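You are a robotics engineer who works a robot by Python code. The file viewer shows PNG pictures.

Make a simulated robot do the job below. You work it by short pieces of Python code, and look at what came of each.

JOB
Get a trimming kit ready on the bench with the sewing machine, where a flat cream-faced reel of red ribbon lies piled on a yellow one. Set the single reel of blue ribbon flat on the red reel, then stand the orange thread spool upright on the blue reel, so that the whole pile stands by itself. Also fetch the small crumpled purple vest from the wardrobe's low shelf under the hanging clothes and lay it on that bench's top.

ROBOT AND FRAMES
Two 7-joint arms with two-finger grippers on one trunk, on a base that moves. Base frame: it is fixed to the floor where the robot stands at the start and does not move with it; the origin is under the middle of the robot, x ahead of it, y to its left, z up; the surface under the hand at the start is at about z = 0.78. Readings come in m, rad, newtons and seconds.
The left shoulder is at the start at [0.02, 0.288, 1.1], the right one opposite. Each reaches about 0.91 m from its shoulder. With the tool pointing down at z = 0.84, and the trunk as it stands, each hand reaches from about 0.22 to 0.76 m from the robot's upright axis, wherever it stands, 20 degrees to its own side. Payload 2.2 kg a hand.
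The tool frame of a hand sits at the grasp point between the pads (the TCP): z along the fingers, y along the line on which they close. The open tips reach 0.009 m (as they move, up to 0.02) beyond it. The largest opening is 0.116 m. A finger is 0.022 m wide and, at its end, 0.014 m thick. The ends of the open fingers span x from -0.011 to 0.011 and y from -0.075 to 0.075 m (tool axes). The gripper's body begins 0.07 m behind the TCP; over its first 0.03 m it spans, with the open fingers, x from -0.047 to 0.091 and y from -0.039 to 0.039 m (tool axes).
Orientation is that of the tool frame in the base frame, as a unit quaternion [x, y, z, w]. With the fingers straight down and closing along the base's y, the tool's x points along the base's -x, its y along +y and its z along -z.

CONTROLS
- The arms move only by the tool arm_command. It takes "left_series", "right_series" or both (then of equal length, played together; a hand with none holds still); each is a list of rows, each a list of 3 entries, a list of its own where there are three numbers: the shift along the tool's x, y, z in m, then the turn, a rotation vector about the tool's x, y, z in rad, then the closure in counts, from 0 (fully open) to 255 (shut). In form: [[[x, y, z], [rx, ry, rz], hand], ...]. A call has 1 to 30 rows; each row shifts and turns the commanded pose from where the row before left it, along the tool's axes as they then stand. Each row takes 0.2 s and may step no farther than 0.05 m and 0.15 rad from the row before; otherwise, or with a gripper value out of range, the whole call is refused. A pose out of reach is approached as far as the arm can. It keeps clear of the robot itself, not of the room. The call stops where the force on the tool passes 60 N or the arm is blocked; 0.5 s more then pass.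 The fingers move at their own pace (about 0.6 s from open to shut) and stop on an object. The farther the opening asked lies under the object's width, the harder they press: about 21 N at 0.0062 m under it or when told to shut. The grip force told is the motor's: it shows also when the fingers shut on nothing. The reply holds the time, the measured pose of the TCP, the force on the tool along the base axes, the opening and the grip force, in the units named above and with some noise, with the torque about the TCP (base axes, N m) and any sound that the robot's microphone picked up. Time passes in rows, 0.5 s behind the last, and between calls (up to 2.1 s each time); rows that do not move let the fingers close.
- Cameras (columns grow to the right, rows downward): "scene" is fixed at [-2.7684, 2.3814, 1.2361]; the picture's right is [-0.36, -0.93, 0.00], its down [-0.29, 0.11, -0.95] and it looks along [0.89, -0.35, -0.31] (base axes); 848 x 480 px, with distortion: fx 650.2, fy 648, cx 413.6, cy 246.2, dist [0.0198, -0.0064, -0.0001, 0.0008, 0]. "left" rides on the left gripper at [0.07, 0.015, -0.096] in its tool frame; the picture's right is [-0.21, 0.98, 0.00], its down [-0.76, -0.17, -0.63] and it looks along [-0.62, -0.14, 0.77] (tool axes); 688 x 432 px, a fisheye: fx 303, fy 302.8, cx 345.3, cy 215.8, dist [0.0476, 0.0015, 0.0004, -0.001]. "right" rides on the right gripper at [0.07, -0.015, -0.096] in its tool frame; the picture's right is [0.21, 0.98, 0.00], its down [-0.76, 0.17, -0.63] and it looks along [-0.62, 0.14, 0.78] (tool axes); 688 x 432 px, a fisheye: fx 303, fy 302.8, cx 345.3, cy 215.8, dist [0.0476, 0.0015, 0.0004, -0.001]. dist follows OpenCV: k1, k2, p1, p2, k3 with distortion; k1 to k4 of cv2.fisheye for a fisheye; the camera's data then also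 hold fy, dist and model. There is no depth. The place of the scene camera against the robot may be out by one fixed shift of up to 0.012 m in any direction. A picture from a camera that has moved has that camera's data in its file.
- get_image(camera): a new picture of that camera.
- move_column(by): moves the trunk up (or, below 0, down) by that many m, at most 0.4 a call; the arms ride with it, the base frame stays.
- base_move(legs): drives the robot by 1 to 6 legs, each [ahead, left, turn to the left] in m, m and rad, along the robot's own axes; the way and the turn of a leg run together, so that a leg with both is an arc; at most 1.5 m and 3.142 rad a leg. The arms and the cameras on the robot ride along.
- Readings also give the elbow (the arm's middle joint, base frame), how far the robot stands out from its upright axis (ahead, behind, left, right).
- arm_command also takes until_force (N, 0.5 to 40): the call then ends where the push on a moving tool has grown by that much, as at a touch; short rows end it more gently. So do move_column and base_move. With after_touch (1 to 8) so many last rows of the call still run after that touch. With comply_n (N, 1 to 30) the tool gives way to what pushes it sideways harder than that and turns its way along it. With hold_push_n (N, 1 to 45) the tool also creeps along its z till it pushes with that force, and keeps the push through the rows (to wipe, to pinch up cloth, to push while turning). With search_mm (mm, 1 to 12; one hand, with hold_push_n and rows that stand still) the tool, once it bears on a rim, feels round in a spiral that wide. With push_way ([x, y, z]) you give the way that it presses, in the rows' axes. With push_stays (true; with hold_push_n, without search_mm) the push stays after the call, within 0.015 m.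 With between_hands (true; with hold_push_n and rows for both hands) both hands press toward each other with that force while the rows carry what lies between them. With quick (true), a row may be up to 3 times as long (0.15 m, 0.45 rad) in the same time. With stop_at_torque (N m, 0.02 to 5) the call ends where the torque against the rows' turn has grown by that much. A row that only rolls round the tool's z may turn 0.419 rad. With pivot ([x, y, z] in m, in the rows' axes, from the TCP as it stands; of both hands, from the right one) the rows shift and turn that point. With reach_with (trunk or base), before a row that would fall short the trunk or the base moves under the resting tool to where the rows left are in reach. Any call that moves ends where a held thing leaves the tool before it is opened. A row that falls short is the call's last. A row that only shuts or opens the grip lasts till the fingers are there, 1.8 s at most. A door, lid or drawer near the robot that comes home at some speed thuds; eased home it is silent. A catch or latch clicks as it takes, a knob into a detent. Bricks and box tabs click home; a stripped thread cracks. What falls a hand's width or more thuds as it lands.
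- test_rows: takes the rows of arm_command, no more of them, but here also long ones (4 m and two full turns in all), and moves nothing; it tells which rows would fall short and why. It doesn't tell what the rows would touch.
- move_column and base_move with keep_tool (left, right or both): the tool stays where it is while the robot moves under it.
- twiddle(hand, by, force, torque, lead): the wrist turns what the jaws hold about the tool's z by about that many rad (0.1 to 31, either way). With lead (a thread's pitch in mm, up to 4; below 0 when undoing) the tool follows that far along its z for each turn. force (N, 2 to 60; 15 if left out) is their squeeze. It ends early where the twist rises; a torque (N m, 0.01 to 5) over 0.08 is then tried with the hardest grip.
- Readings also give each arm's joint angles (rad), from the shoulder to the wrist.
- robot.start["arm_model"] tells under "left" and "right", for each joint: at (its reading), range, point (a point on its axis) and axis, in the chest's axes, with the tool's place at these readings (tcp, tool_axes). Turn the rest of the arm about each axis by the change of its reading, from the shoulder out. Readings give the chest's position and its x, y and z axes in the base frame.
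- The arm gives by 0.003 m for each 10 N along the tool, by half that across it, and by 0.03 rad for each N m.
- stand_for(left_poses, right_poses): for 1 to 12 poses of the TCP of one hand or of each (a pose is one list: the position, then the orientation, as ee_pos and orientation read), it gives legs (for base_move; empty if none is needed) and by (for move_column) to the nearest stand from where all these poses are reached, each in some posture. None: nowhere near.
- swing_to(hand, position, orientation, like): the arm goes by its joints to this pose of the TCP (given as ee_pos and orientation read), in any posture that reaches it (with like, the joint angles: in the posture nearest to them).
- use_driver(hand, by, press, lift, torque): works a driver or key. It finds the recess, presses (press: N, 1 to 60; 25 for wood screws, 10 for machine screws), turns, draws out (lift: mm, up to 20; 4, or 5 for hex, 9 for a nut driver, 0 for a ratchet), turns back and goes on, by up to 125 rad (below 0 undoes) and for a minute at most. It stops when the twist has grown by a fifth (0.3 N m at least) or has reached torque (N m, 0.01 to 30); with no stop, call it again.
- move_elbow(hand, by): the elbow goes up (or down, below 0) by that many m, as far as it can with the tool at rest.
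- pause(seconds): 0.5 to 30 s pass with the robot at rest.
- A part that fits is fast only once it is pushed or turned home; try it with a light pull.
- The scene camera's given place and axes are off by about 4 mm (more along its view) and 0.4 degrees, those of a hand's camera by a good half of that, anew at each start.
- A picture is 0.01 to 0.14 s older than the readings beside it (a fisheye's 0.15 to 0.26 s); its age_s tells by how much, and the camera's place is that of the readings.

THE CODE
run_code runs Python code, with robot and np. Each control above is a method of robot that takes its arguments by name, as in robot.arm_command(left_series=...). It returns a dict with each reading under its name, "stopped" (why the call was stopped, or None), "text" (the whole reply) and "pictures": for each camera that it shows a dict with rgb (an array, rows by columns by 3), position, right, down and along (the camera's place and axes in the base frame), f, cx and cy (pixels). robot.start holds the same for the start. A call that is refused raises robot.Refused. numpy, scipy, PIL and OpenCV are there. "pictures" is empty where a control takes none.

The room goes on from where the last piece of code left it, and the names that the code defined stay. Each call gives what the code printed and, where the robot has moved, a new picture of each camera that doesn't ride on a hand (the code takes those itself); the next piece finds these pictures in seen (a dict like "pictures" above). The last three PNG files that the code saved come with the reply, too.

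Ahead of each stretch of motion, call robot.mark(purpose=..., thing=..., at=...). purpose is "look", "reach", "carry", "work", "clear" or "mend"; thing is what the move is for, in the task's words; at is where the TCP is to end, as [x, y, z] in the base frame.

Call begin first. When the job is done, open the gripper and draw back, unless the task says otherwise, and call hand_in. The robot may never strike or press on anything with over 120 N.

Request:
begin()

```text
The code runs in /workdir/runs/start0.
t: 0.0
left_ee_pos: [0.4731, -0.0226, 1.0975]
left_orientation: [0.0, 1.0, 0.0, -0.001]
left_force: [0.3, 1.2, -0.9]
left_ft_torque: [0.0, 0.01, 0.02]
left_opening: 0.1144
left_grasp_force: 0.0
left_joint angles: [2.609, -0.211, 0.653, 1.365, -0.176, -1.232, 0.723]
left_elbow: [0.2208, 0.1937, 1.3913]
right_ee_pos: [0.4666, -0.474, 1.0764]
right_orientation: [0.0, 1.0, 0.001, -0.001]
right_force: [0.0, -0.1, 0.1]
right_ft_torque: [0.0, -0.02, -0.02]
right_opening: 0.1145
right_grasp_force: 0.1
right_joint angles: [2.77, 0.143, -0.367, 1.681, 0.007, -1.063, -0.396]
right_elbow: [0.1785, -0.3525, 1.4227]
trunk travel left (down, up): [-0.243, 0.247]
robot x, y, heading: [0.0012, -0.0003, -0.002]
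stands out: [0.529, 0.293, 0.354, 0.549]
chest position: [0.0051, -0.0036, 1.0989]
chest axes: [[1.0, 0.0, -0.004], [0.0, 1.0, 0.0028], [0.004, -0.0028, 1.0]]
at 0 s; pictures: scene
```

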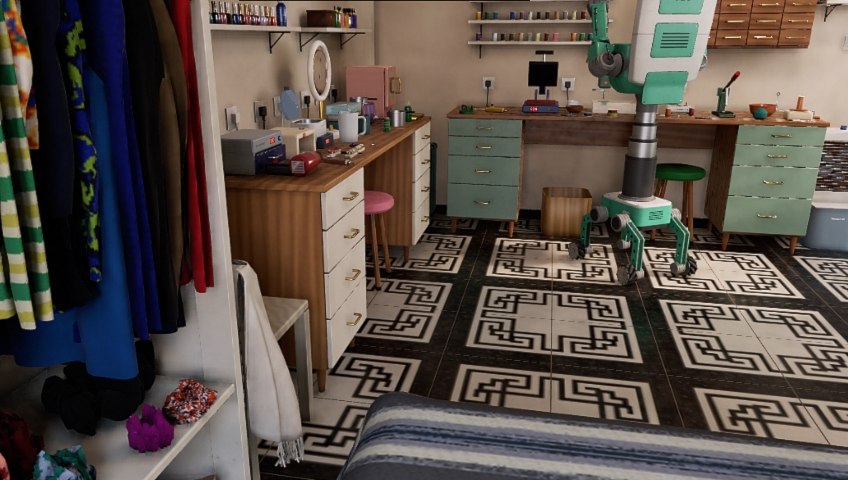

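```python
from PIL import Image
import json
def save(p,name,scale=1):
    im=Image.fromarray(p['rgb'])
    if scale!=1: im=im.resize((int(im.width*scale),int(im.height*scale)),Image.LANCZOS)
    im.save(name)
print(robot.start.keys())
print(robot.start['arm_model'])
P={}
for c in ['scene','left','right']:
    r=robot.get_image(camera=c)
    P[c]=r['pictures'][c]
    print({k:v for k,v in P[c].items() if k!='rgb'})
    save(P[c],c+'.png',2)
```

```text
dict_keys(['stopped', 'text', 't', 'left_ee_pos', 'left_orientation', 'left_force', 'left_ft_torque', 'left_opening', 'left_grasp_force', 'left_joint angles', 'left_elbow', 'right_ee_pos', 'right_orientation', 'right_force', 'right_ft_torque', 'right_opening', 'right_grasp_force', 'right_joint angles', 'right_elbow', 'trunk travel left (down, up)', 'robot x, y, heading', 'stands out', 'chest position', 'chest axes', 'pictures', 'arm_model'])
{'left': {'at': [2.60927, -0.21206, 0.65258, 1.36432, -0.17541, -1.2315, 0.72257], 'range': [[-1.15192, 2.96706], [-0.40143, 2.56563], [-2.56563, 2.56563], [0.03491, 2.51327], [-2.86234, 2.86234], [-2.00713, 2.00713], [-3.00197, 3.00197]], 'point': [[0.0157, 0.2188, 0.0005], [0.0157, 0.2917, 0.0003], [0.0695, 0.269, 0.0925], [0.2145, 0.1974, 0.2919], [0.3019, 0.1276, 0.286], [0.464, -0.0152, 0.2117], [0.4644, -0.0154, 0.1567]], 'axis': [[0.0, -1.0, 0.0028], [-0.8636, 0.0014, 0.5042], [-0.4929, 0.208, -0.8449], [0.6087, 0.7763, -0.1639], [-0.7096, 0.625, 0.3253], [-0.6613, -0.7502, -0.0011], [-0.0068, 0.0045, 1.0]], 'slides': [False, False, False, False, False, False, False], 'tcp': [0.4655, -0.0161, 0.0041], 'tool_axes': [[-1.0, -0.0001, -0.0068], [-0.0001, 1.0, -0.0045], [0.0068, -0.0045, -1.0]]}, 'right': {'at': [2.77019, 0.14259, -0.36687, 1.68093, 0.00716, -1.06238, -0.39567], 'range':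 [[-1.15192, 2.96706], [-0.40143, 2.56563], [-2.56563, 2.56563], [0.03491, 2.51327], [-2.86234, 2.86234], [-2.00713, 2.00713], [-3.00197, 3.00197]], 'point': [[0.0157, -0.2125, 0.0017], [0.0157, -0.2855, 0.0019], [0.0545, -0.3007, 0.1028], [0.1718, -0.3474, 0.3264], [0.2727, -0.3893, 0.302], [0.4574, -0.4667, 0.1921], [0.4577, -0.4669, 0.1371]], 'axis': [[0.0, -1.0, 0.0028], [0.9332, -0.001, -0.3593], [0.3556, -0.1395, 0.9242], [0.3825, 0.9239, -0.0077], [0.8085, -0.3387, -0.4812], [-0.3857, -0.9226, 0.0014], [0.0054, -0.0037, -1.0]], 'slides': [False, False, False, False, False, False, False], 'tcp': [0.4585, -0.4675, -0.0155], 'tool_axes': [[-1.0, 0.0002, -0.0054], [0.0002, 1.0, -0.0037], [0.0054, -0.0037, -1.0]]}}
{'position': array([-2.7684,  2.3814,  1.2361]), 'right': array([-0.3639, -0.9314,  0.    ]), 'down': array([-0.2855,  0.1115, -0.9519]), 'along': array([ 0.8866, -0.3464, -0.3065]), 'f': 650.2, 'cx': 413.6, 'cy': 246.2, 'fy': 648.0, 'dist': array([ 0.0198, -0.0064, -0.0001,  0.0008,  0.    ]), 'model': 'radial', 'age_s': 0.02}
{'position': array([ 0.404, -0.007,  1.194]), 'right': array([0.2146, 0.9767, 0.0017]), 'down': array([ 0.7572, -0.1675,  0.6312]), 'along': array([ 0.6168, -0.1342, -0.7756]), 'f': 303.0, 'cx': 345.3, 'cy': 215.8, 'fy': 302.8, 'dist': array([ 0.0476,  0.0015,  0.0004, -0.001 ]), 'model': 'fisheye', 'age_s': 0.25}
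{'position': array([ 0.3944, -0.4903,  1.1722]), 'right': array([-0.2151,  0.9765,  0.0035]), 'down': array([0.7589, 0.1649, 0.6301]), 'along': array([ 0.6147,  0.1382, -0.7766]), 'f': 303.0, 'cx': 345.3, 'cy': 215.8, 'fy': 302.8, 'dist': array([ 0.0476,  0.0015,  0.0004, -0.001 ]), 'model': 'fisheye', 'age_s': 0.241}
at 0 s; pictures: scene.png, left.png, right.png
```

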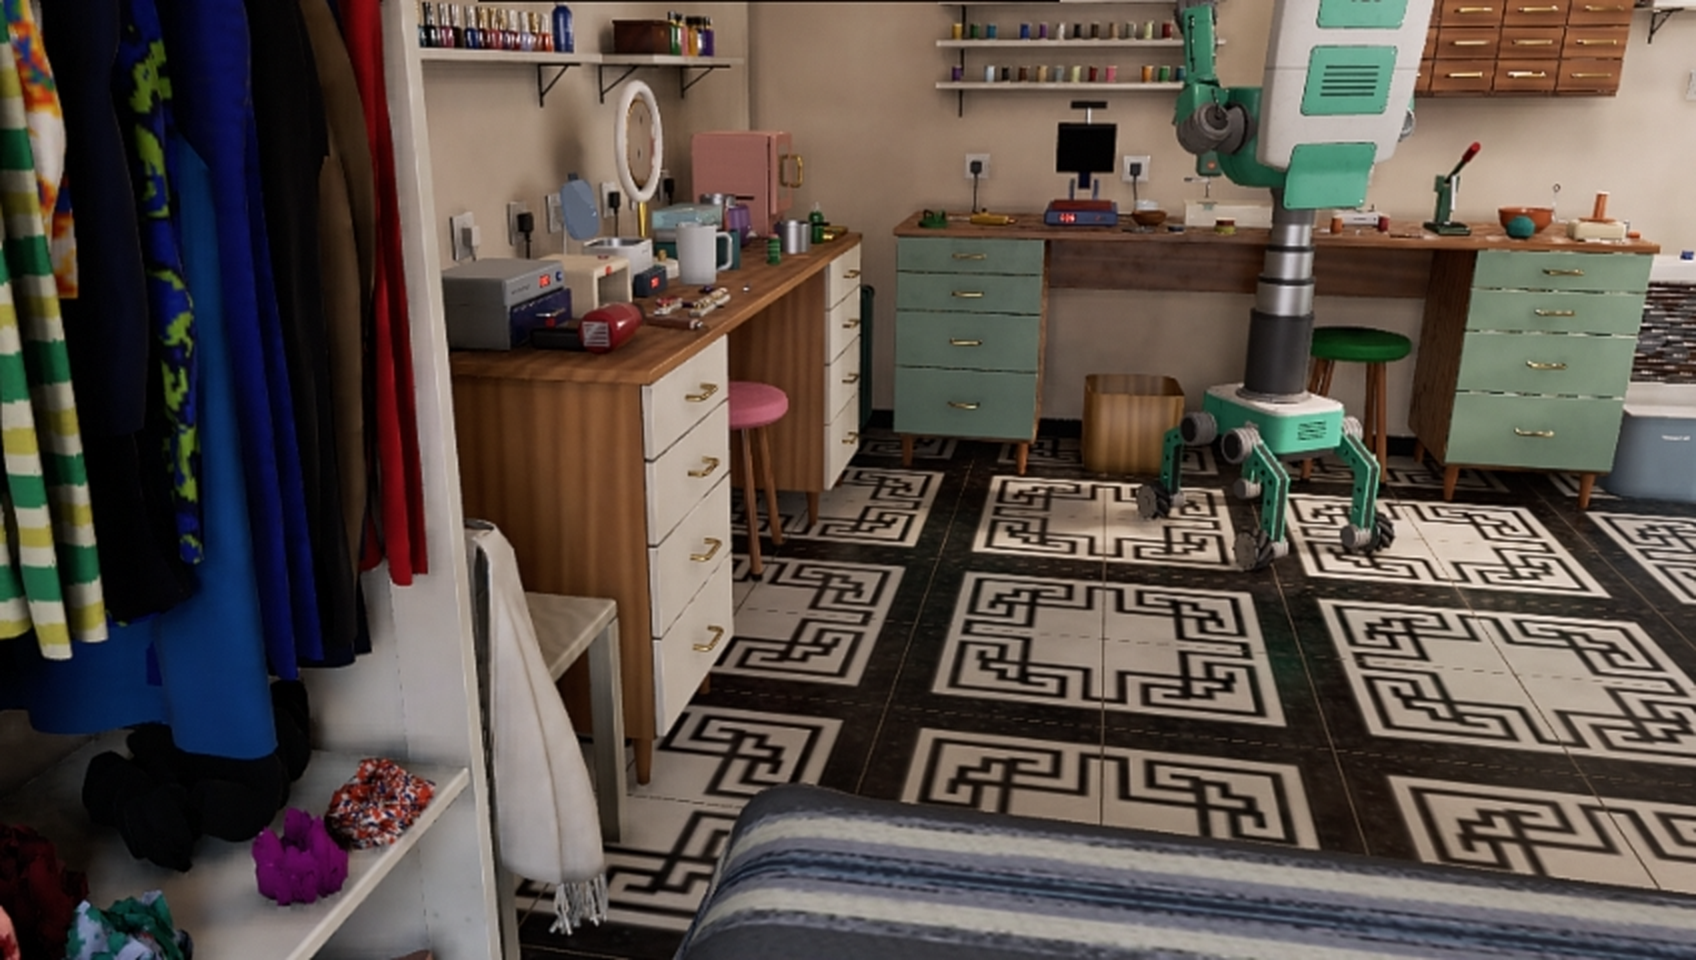

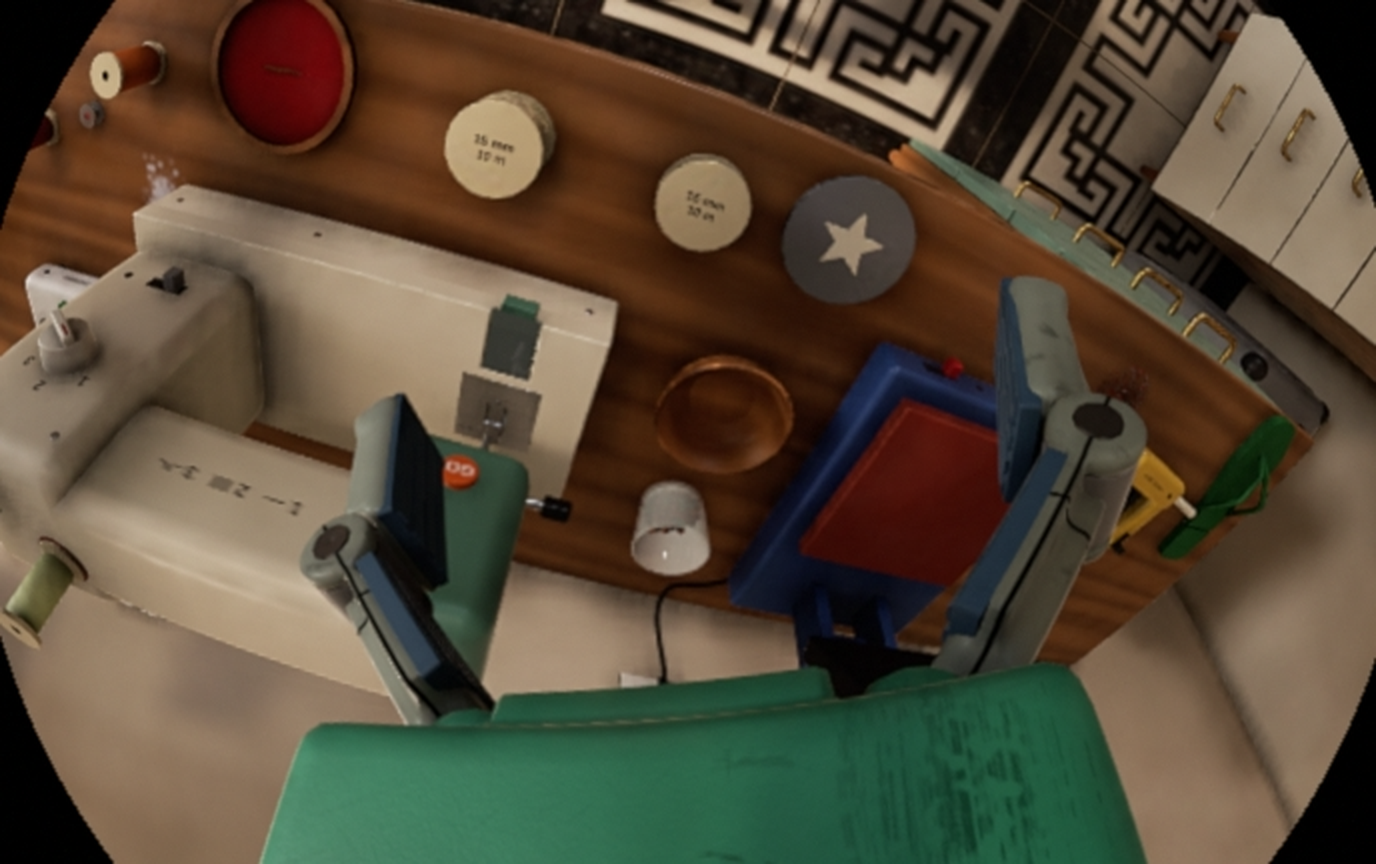

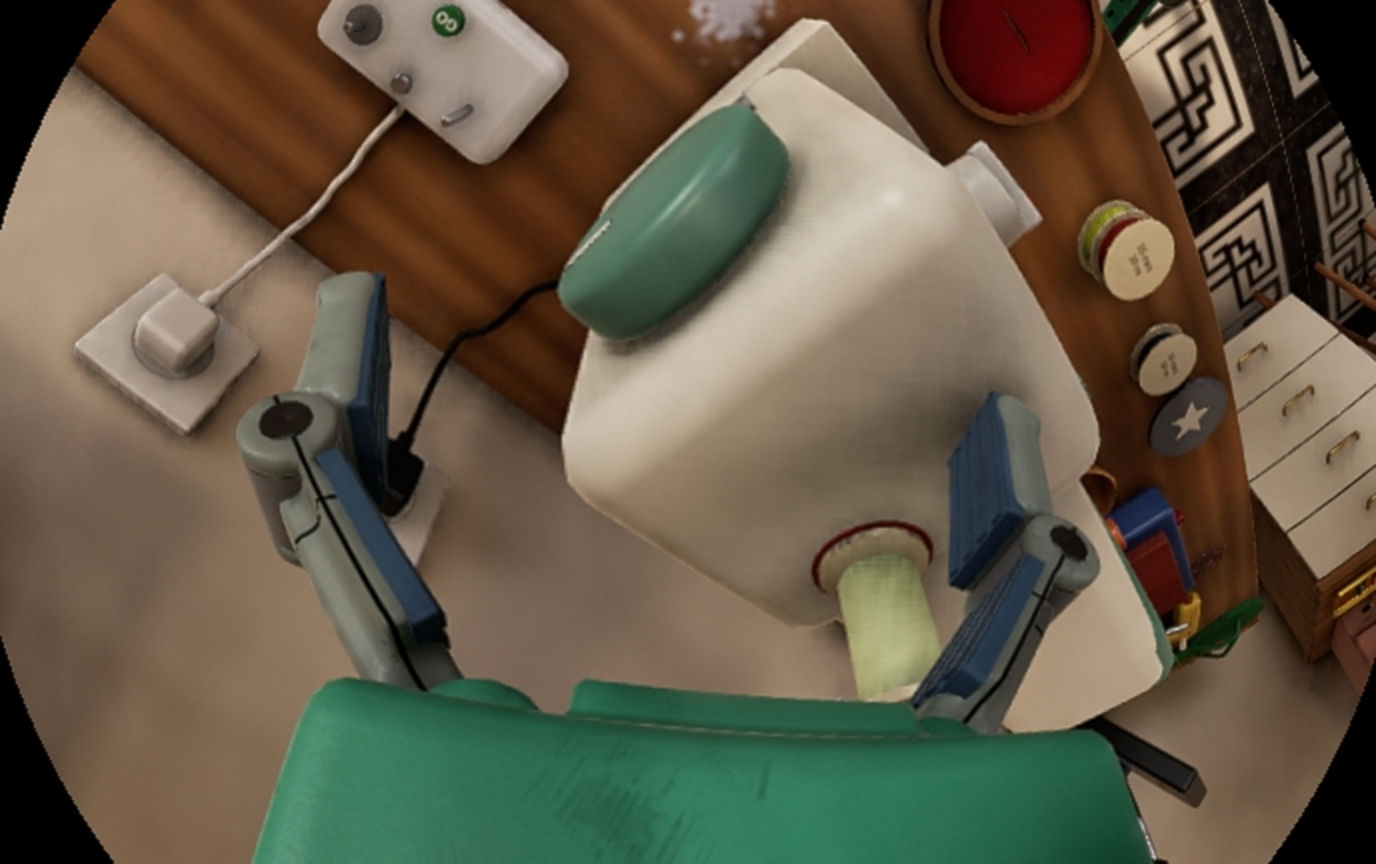

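```python
import cv2
from scipy.spatial.transform import Rotation as Rot
from scipy.optimize import least_squares
np.set_printoptions(precision=4,suppress=True)
def Kof(p): return np.array([[p['f'],0,p['cx']],[0,p.get('fy',p['f']),p['cy']],[0,0,1.]])
def Rof(p): return np.stack([p['right'],p['down'],p['along']],1)
def ray(p,u,v):
    pt=np.array([[[u,v]]],float)
    if p['model']=='fisheye':
        x=(u-p['cx'])/p['f']; y=(v-p['cy'])/p['fy']; td=np.hypot(x,y); k=p['dist']; t=td
        for i in range(30):
            t=td/(1+k[0]*t**2+k[1]*t**4+k[2]*t**6+k[3]*t**8)
        d=np.array([np.sin(t)*x/max(td,1e-9),np.sin(t)*y/max(td,1e-9),np.cos(t)])
    else:
        n=cv2.undistortPoints(pt,Kof(p),np.array(p['dist']))[0,0]
        d=np.array([n[0],n[1],1.])
    d=Rof(p)@d
    return d/np.linalg.norm(d)
def proj(p,X):
    X=np.atleast_2d(np.array(X,float))
    c=(X-p['position'])@np.linalg.inv(Rof(p)).T
    if p['model']=='fisheye':
        r=np.hypot(c[:,0],c[:,1]); t=np.arctan2(r,c[:,2]);k=p['dist']
        td=t*(1+k[0]*t**2+k[1]*t**4+k[2]*t**6+k[3]*t**8)
        return np.stack([p['cx']+p['f']*td*c[:,0]/np.maximum(r,1e-9),p['cy']+p['fy']*td*c[:,1]/np.maximum(r,1e-9)],1)
    o,_=cv2.projectPoints(c,np.zeros(3),np.zeros(3),Kof(p),np.array(p['dist']))
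    return o[:,0]
def onz(p,u,v,z):
    d=ray(p,u,v); return p['position']+d*(z-p['position'][2])/d[2]
def tri(obs):
    A=np.zeros((3,3));b=np.zeros(3)
    for p,u,v in obs:
        d=ray(p,u,v);M=np.eye(3)-np.outer(d,d);A+=M;b+=M@p['position']
    X=np.linalg.solve(A,b)
    return X,[np.round(proj(p,X)[0]-[u,v],1) for p,u,v in obs]
def crop(p,box,name,s=6,gamma=1.0):
    im=Image.fromarray(p['rgb']).crop(box); im=im.resize((im.width*s,im.height*s),Image.BICUBIC)
    if gamma!=1: im=Image.fromarray((255*(np.array(im)/255.)**gamma).astype(np.uint8))
    im.save(name)
L,Rr,S=P['left'],P['right'],P['scene']
print('pile top',tri([(L,247,74.5),(Rr,569.5,130)]))
print('blue top',tri([(L,351.5,102.5),(Rr,583.5,182.5)]))
print('star',tri([(L,425,122),(Rr,595,210)]))
print('spool top',onz(L,53,37.5,0.83), 'bot',onz(L,75,31,0.78))
crop(L,(0,0,400,160),'a.png',4,0.8)
crop(Rr,(510,80,640,240),'b.png',6,0.8)
crop(S,(570,80,730,135),'c.png',10,0.8)
```

```text
pile top (array([ 0.4531, -0.1433,  0.816 ]), [array([-0.5, -1.9]), array([-0.7,  1.5])])
blue top (array([ 0.5299, -0.0257,  0.7953]), [array([-0.2, -1. ]), array([-0.3,  0.7])])
star (array([0.5818, 0.0725, 0.7834]), [array([-0.2, -1.4]), array([-0.3,  0.9])])
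spool top [ 0.2878 -0.4027  0.83  ] bot [ 0.2873 -0.4044  0.78  ]
at 0 s; pictures: a.png, b.png, c.png
```

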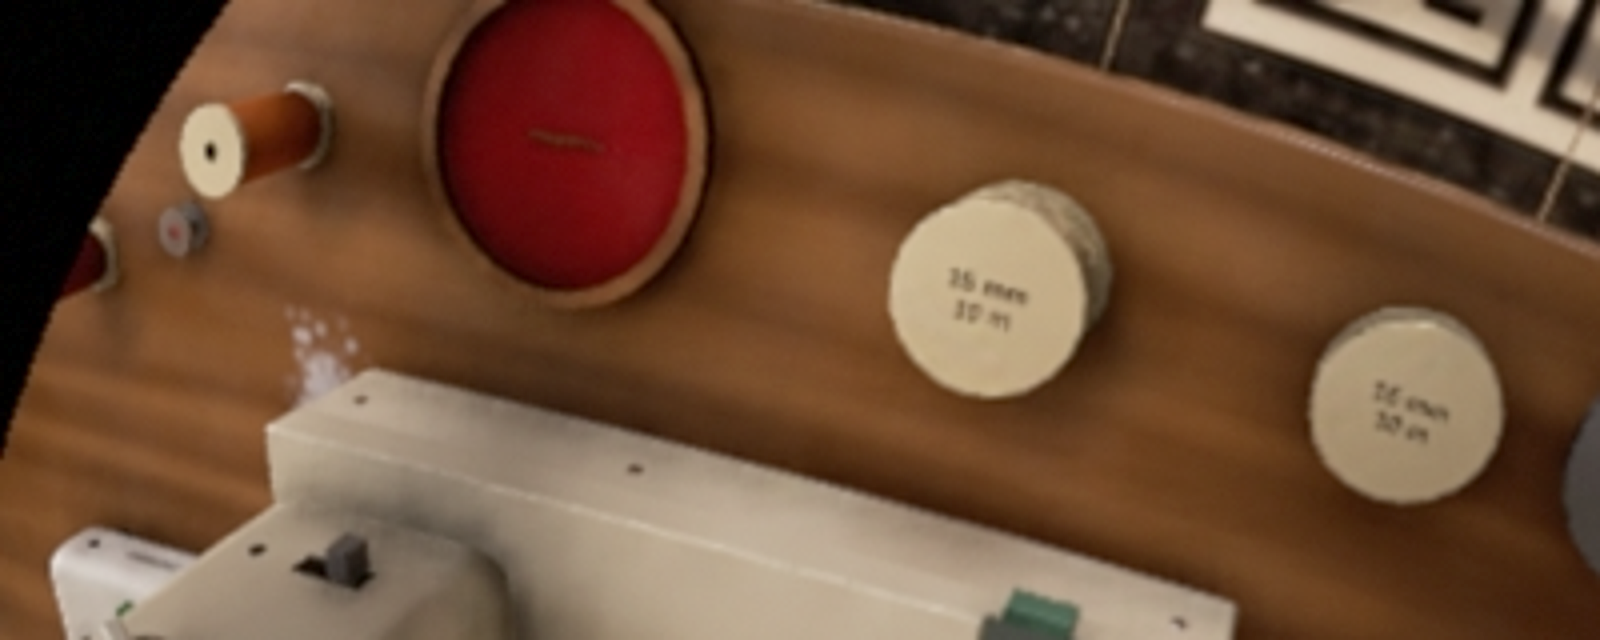

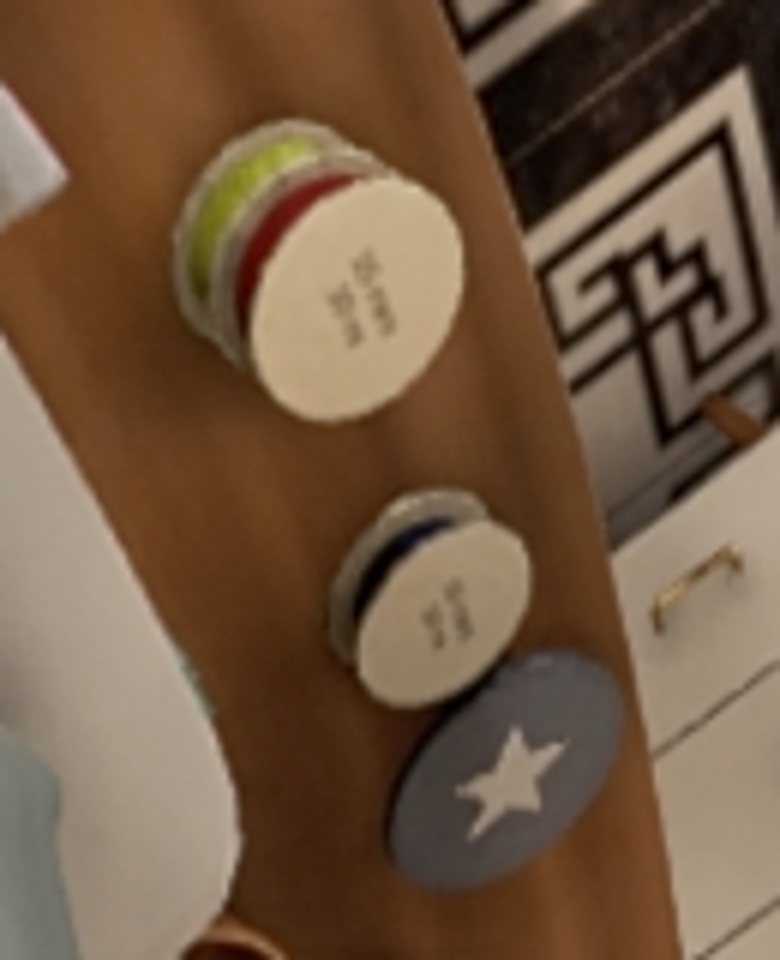

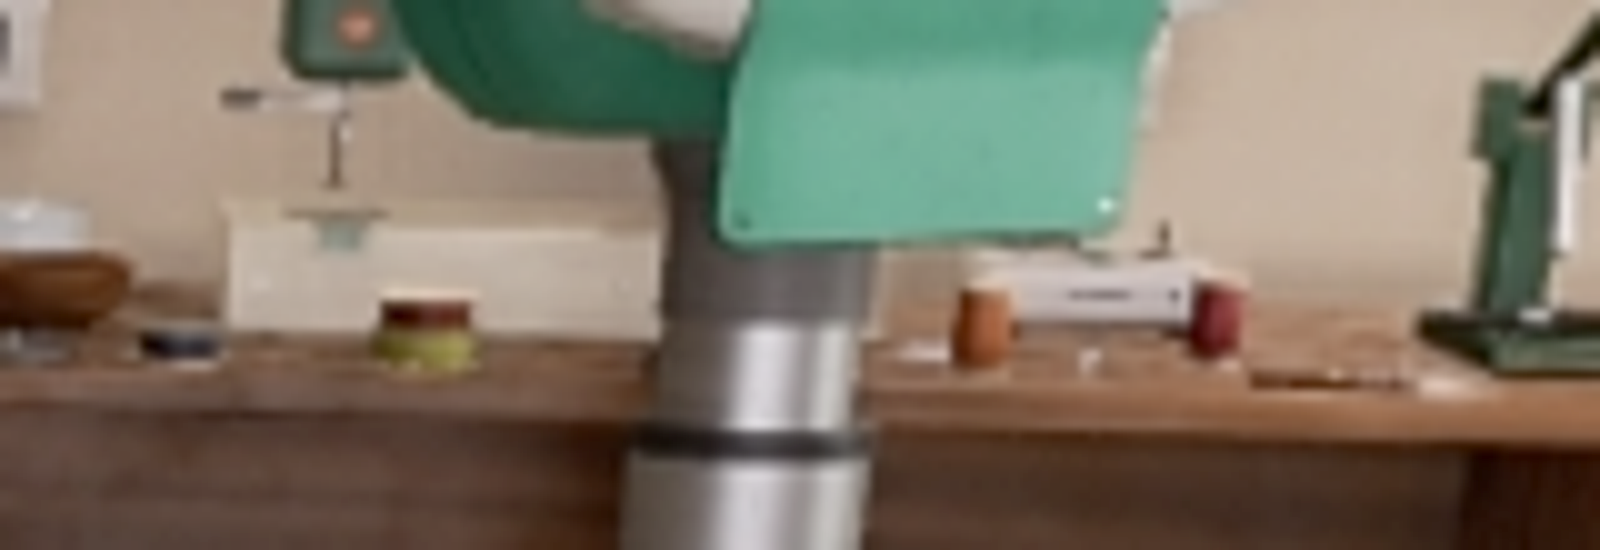

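```python
def ortho(p,z,xr,yr,res,name,grid=0.1,gamma=0.8,pts=None):
    # up = +x, left = +y
    xs=np.arange(xr[1],xr[0],-res); ys=np.arange(yr[1],yr[0],-res)
    X,Y=np.meshgrid(xs,ys,indexing='ij')
    W=np.stack([X.ravel(),Y.ravel(),np.full(X.size,z)],1)
    uv=proj(p,W)
    c=(W-p['position'])@p['along']
    if p['model']!='fisheye':
        cc=(W-p['position'])@Rof(p)
        bad=(c<=0.05)|(np.hypot(cc[:,0],cc[:,1])/np.maximum(c,1e-6)>1.0)
        uv[bad]=-100
    uv=uv.reshape(X.shape+(2,)).astype(np.float32)
    im=cv2.remap(p['rgb'],uv[...,0],uv[...,1],cv2.INTER_CUBIC)
    im=(255*(im/255.)**gamma).astype(np.uint8).copy()
    ov=im.copy()
    for g in np.arange(np.ceil(xr[0]/grid)*grid,xr[1],grid):
        r=int(round((xr[1]-g)/res)); cv2.line(ov,(0,r),(im.shape[1],r),(0,255,255),1); cv2.putText(ov,'x%.2f'%g,(2,r-2),0,0.45,(255,255,0),1); cv2.putText(im,'x%.2f'%g,(2,r-2),0,0.45,(255,255,0),1)
    for g in np.arange(np.ceil(yr[0]/grid)*grid,yr[1],grid):
        r=int(round((yr[1]-g)/res)); cv2.line(ov,(r,0),(r,im.shape[0]),(0,255,255),1); cv2.putText(ov,'y%.2f'%g,(r+2,12),0,0.45,(255,255,0),1); cv2.putText(im,'y%.2f'%g,(r+2,12),0,0.45,(255,255,0),1)
    im=cv2.addWeighted(im,0.6,ov,0.4,0)
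    if pts is not None:
        for q in pts: cv2.circle(im,(int((yr[1]-q[1])/res),int((xr[1]-q[0])/res)),3,(255,0,0),-1)
    Image.fromarray(im).save(name)
ortho(L,0.78,(0.0,1.1),(-0.7,0.7),0.001,'a.png')
ortho(S,0.0,(-2.6,1.6),(-2.2,3.0),0.004,'b.png',grid=0.5)
ortho(S,0.78,(-0.8,1.3),(-1.8,1.0),0.002,'c.png',grid=0.2)
for nm,uv in dict(edge1=(260,12),edge2=(410,64),edge3=(630,200)).items(): print(nm,onz(L,*uv,0.78))
```

```text
edge1 [ 0.3853 -0.1126  0.78  ]
edge2 [0.497  0.0616 0.78  ]
edge3 [0.8272 0.5595 0.78  ]
at 0 s; pictures: a.png, b.png, c.png
```

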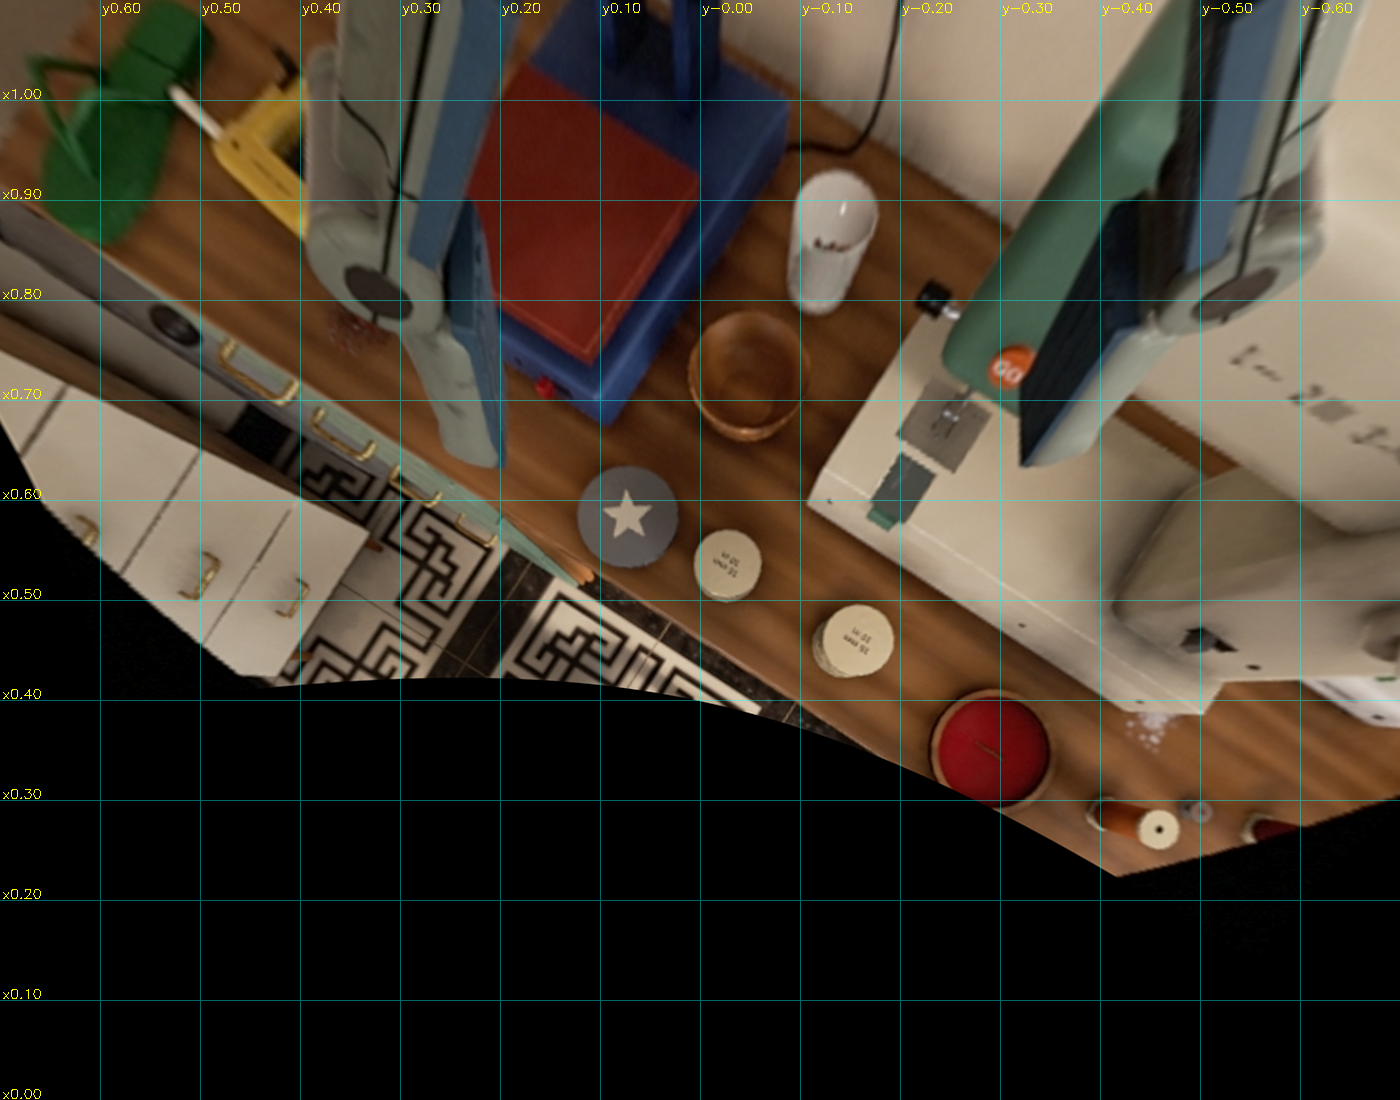

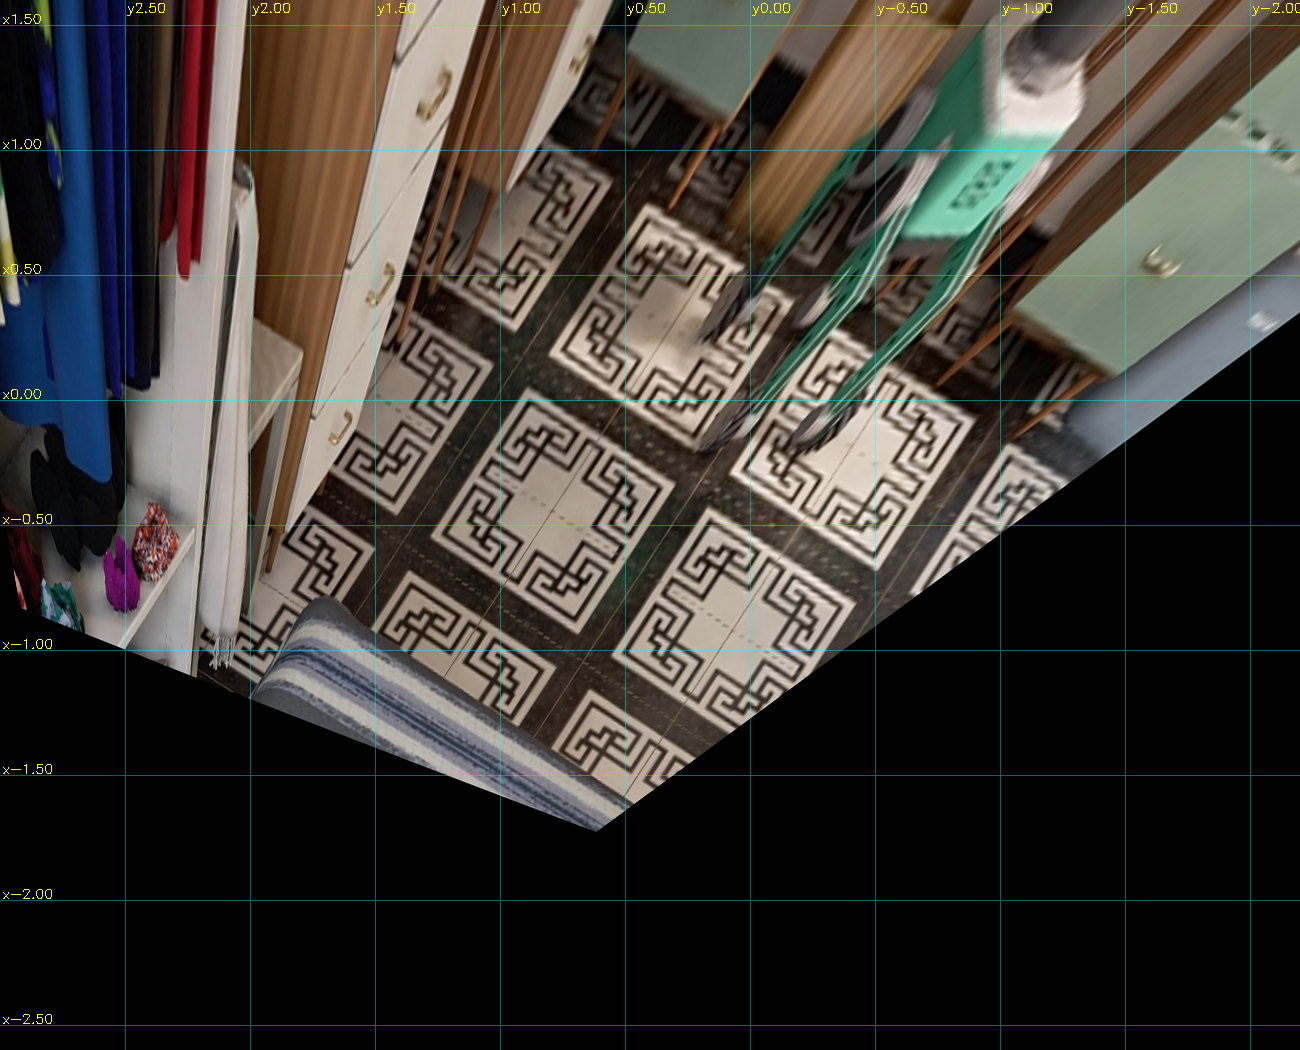

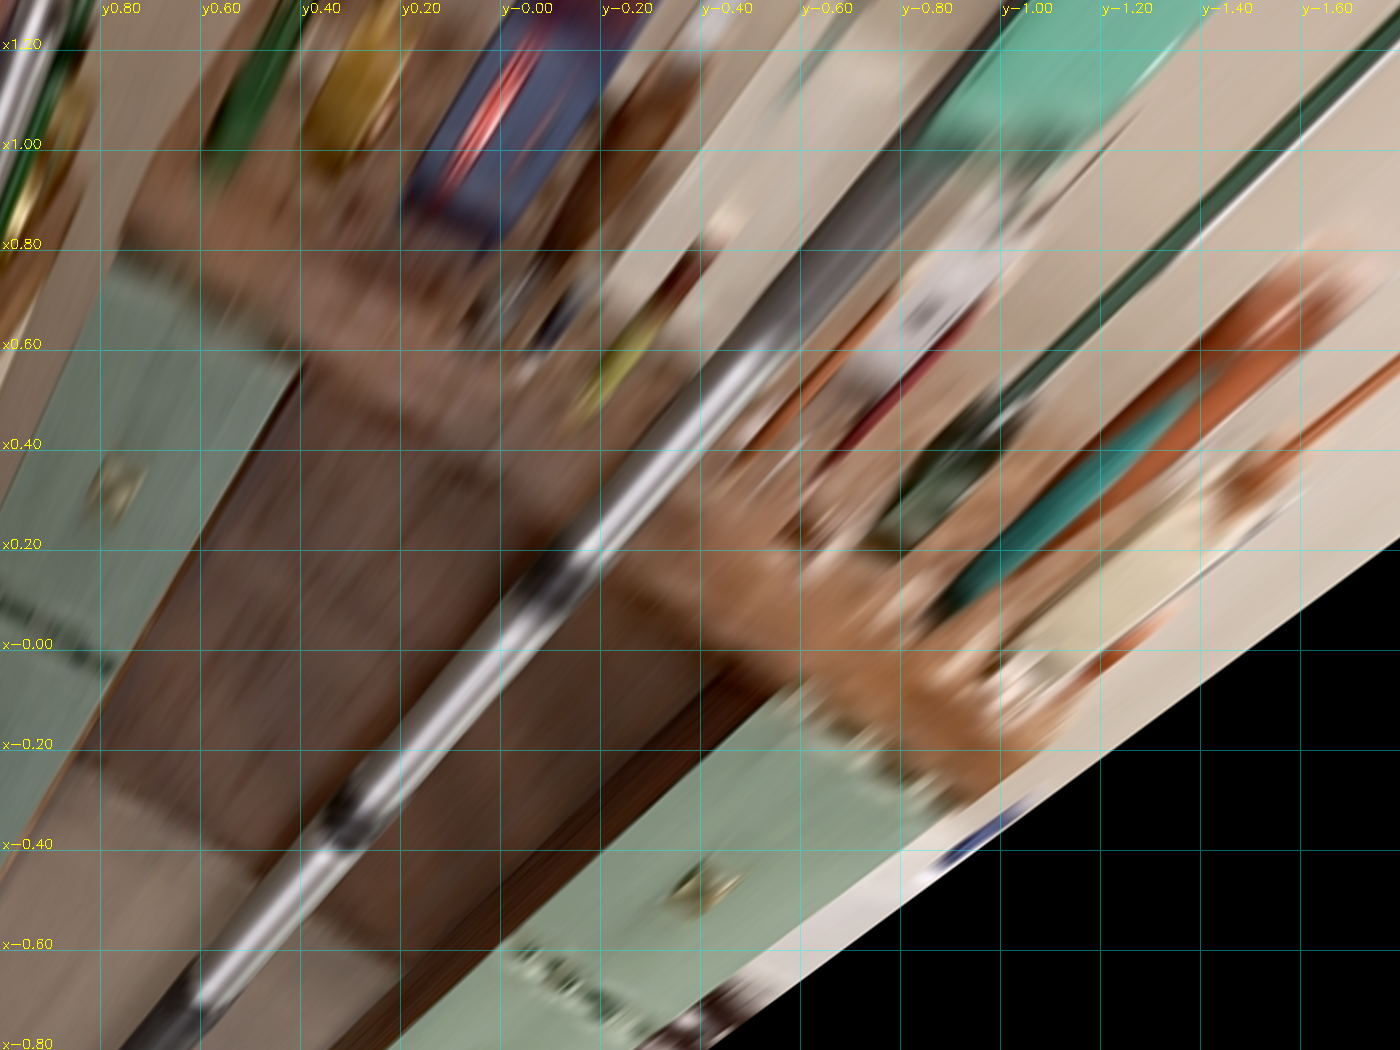

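```python
ang=np.radians(-33.3); U=np.array([np.cos(ang),np.sin(ang),0]); V=np.array([-np.sin(ang),np.cos(ang),0]); Z=np.array([0,0,1.])
def room(X): X=np.array(X); return np.array([X@U,X@V,X[2]])
def base(u,v,z): return u*U+v*V+z*Z
X,e=tri([(L,230,235.5),(S,605.5,82.2)]);print('GO',X,room(X),e)
X,e=tri([(L,309,151),(S,592.7,102)]);print('mach corner',X,room(X),e)
X,e=tri([(L,53,37.5),(S,668,107.5)]);print('spool top',X,room(X),e)
X,e=tri([(L,29,162),(Rr,504,90)]);print('dial',X,room(X),e)
X,e=tri([(L,31,280),(Rr,437,283)]);print('green spool base',X,room(X),e)
from scipy.ndimage import map_coordinates, gaussian_filter
def rim(p,C,r,n=72,w=0.006,ch=None,sel=None):
    # subpixel edge points of a bright flat disc
    g=p['rgb'].astype(float); g=g[...,1] if ch is None else ch(g)
    out=[]
    for a in np.linspace(0,2*np.pi,n,endpoint=False):
        if sel is not None and not sel(a): continue
        rs=np.linspace(r-w,r+w,61)
        W=np.array(C)+np.outer(rs,[np.cos(a),np.sin(a),0]); uv=proj(p,W)
        if uv[:,0].min()<1 or uv[:,1].min()<1 or uv[:,0].max()>g.shape[1]-2 or uv[:,1].max()>g.shape[0]-2: continue
        v=map_coordinates(g,[uv[:,1],uv[:,0]],order=3,prefilter=True)
        d=np.gradient(gaussian_filter(v,1.5)); i=np.argmin(d)
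        if 2<i<58: out.append(uv[i])
    return np.array(out)
def fitc(p,uv,z):
    W=np.array([onz(p,u,v,z) for u,v in uv])[:,:2]
    f=lambda q:np.hypot(*(W-q[:2]).T)-q[2]
    s=least_squares(f,[*W.mean(0),0.03],loss='cauchy',f_scale=0.0004)
    return s.x,np.median(np.abs(f(s.x))),len(W)
for nm,C in dict(red=[0.453,-0.143,0.816],blue=[0.53,-0.026,0.798]).items():
    for p in (L,Rr):
        uv=rim(p,C,0.033); print(nm,fitc(p,uv,C[2]))
last=robot.start
def upd(r):
    global last; last=r; return r
def pose(h): return np.array(last[h+'_ee_pos']),Rot.from_quat(last[h+'_orientation'])
DOWN=Rot.from_quat([0,1,0,0])
def down(yaw=0): return Rot.from_euler('z',yaw,degrees=True)*DOWN
def cnt(w): return float(np.clip(255*(1-w/0.116),0,255))
grip={'left':0,'right':0}
from scipy.spatial.transform import Slerp
def path(h,pts,R1=None,g=None,n=None,step=0.04,rstep=0.12,start=None,rwin=(0,1),gwin=(0,0.7),smooth=3):
    p0,R0=start if start is not None else pose(h)
    R1=R0 if R1 is None else R1
    W=np.array([p0]+[np.array(q,float) for q in pts])
    for k in range(smooth):
        if len(W)>2:
            N=[W[0]]
            for i in range(len(W)-1):
                if i>0: N.append(0.75*W[i]+0.25*W[i+1])
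                if i<len(W)-2: N.append(0.25*W[i]+0.75*W[i+1])
            N.append(W[-1]); W=np.array(N)
    s=np.r_[0,np.cumsum(np.linalg.norm(np.diff(W,axis=0),axis=1))]
    a=(R0.inv()*R1).magnitude()
    if n is None: n=max(2,int(np.ceil(1.25*s[-1]/step)),int(np.ceil(1.25*a/rstep/(rwin[1]-rwin[0]))))
    t=np.arange(n+1)/n; t=0.5*t+0.5*(3*t*t-2*t**3)
    Pp=np.stack([np.interp(t*s[-1],s,W[:,i]) for i in range(3)],1)
    Rs=Slerp([0,1],Rot.concatenate([R0,R1]))(np.clip((t-rwin[0])/(rwin[1]-rwin[0]),0,1))
    g0=grip[h]; g1=g0 if g is None else g
    rows=[]
    for i in range(n):
        gi=g0+(g1-g0)*np.clip((t[i+1]-gwin[0])/(gwin[1]-gwin[0]),0,1)
        rows.append([Rs[i].inv().apply(Pp[i+1]-Pp[i]).tolist(),(Rs[i].inv()*Rs[i+1]).as_rotvec().tolist(),int(round(gi))])
    return rows
def show(r,hs=('left','right')):
    print('t',r['t'],'stopped',r['stopped'])
    for h in hs: print(h,r[h+'_ee_pos'],r[h+'_orientation'],'F',r[h+'_force'],'T',r[h+'_ft_torque'],'open',r[h+'_opening'],'gf',r[h+'_grasp_force'],'elbow',r[h+'_elbow'],'q',r[h+'_joint angles'])
    print('base',r['robot x, y, heading'],'chest',r['chest position'],'out',r['stands out'],'trunk',r['trunk travel left (down, up)'])
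    for k in r:
        if k not in robot.start: print(k,r[k])
def run(left=None,right=None,**kw):
    a={}
    if left is not None: a['left_series']=left; grip['left']=left[-1][2]
    if right is not None: a['right_series']=right; grip['right']=right[-1][2]
    r=upd(robot.arm_command(**a,**kw)); show(r,[h for h in('left','right') if h+'_series' in a]); return r
def pic(c): return robot.get_image(camera=c)['pictures'][c]
print(robot.test_rows(left_series=path('left',[[0.53,-0.026,0.80]],down(-20)))['text'])
print(robot.test_rows(right_series=path('right',[[0.30,-0.41,1.05],[0.288,-0.404,0.82]],down(-20)))['text'])
print(robot.test_rows(right_series=path('right',[[0.30,-0.41,0.9],[0.453,-0.143,0.87]],down(-20)))['text'])
```

```text
GO [ 0.5779 -0.1663  0.9752] [0.5744 0.1783 0.9752] [array([-0., -0.]), array([-0.,  0.])]
mach corner [ 0.5623 -0.0816  0.8619] [0.5148 0.2405 0.8619] [array([4.1, 1.7]), array([0.9, 0.1])]
spool top [ 0.2888 -0.3961  0.8404] [ 0.4589 -0.1725  0.8404] [array([-2.4,  0.2]), array([-0.5,  0.4])]
dial [ 0.4192 -0.374   0.9792] [ 0.5557 -0.0825  0.9792] [array([-1. , -2.1]), array([-1.4,  3.6])]
green spool base [ 0.525  -0.4032  1.0594] [ 0.6601 -0.0487  1.0594] [array([-0. , -0.7]), array([-0.2,  1.3])]
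red (array([ 0.4553, -0.1448,  0.0322]), np.float64(0.00016161158024453198), 72)
red (array([ 0.4505, -0.1436,  0.0325]), np.float64(0.0001871820771986131), 72)
blue (array([ 0.5309, -0.0263,  0.0323]), np.float64(0.00031752215094688063), 72)
blue (array([ 0.5271, -0.0288,  0.0324]), np.float64(0.0003199545761280488), 72)
every row is in reach
every row is in reach
every row is in reach
at 0 s; pictures: scene
```

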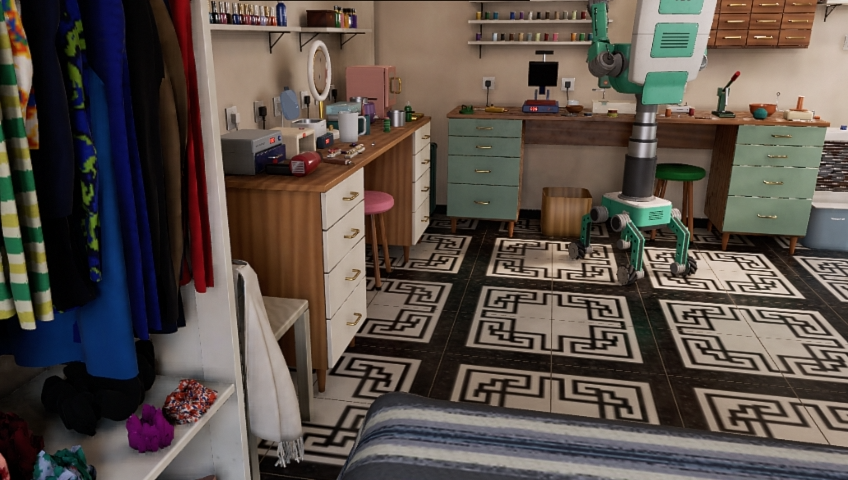

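```python
robot.mark(purpose='reach',thing='reel of blue ribbon',at=[0.53,-0.026,0.80])
cmd={'left':(np.array([0.53,-0.026,0.87]),down(-20))}
r=run(left=path('left',[[0.52,-0.026,0.99],cmd['left'][0]],down(-20),g=cnt(0.086)))
L1=pic('left');R1=pic('right');S1=pic('scene')
save(L1,'a.png',2);crop(R1,(480,60,688,280),'b.png',5,0.8)
print(L1['position'],L1['age_s'])
```

```text
t 2.9 stopped None
left [0.53, -0.0247, 0.8694] [0.176, 0.984, 0.003, 0.001] F [-0.3, 0.1, 0.3] T [0.01, 0.02, 0.01] open 0.0835 gf 0.0 elbow [0.325, 0.1738, 1.2651] q [2.147, -0.272, 0.574, 1.311, -0.445, -0.897, 0.476]
base [0.0012, -0.0003, -0.002] chest [0.0053, -0.0033, 1.0993] out [0.587, 0.293, 0.357, 0.548] trunk [-0.243, 0.247]
left joints allow a turn about the tool's z of [3.84, -0.524]
[0.4691 0.0126 0.9668] 0.233
at 3 s; pictures: scene, a.png, b.png
```

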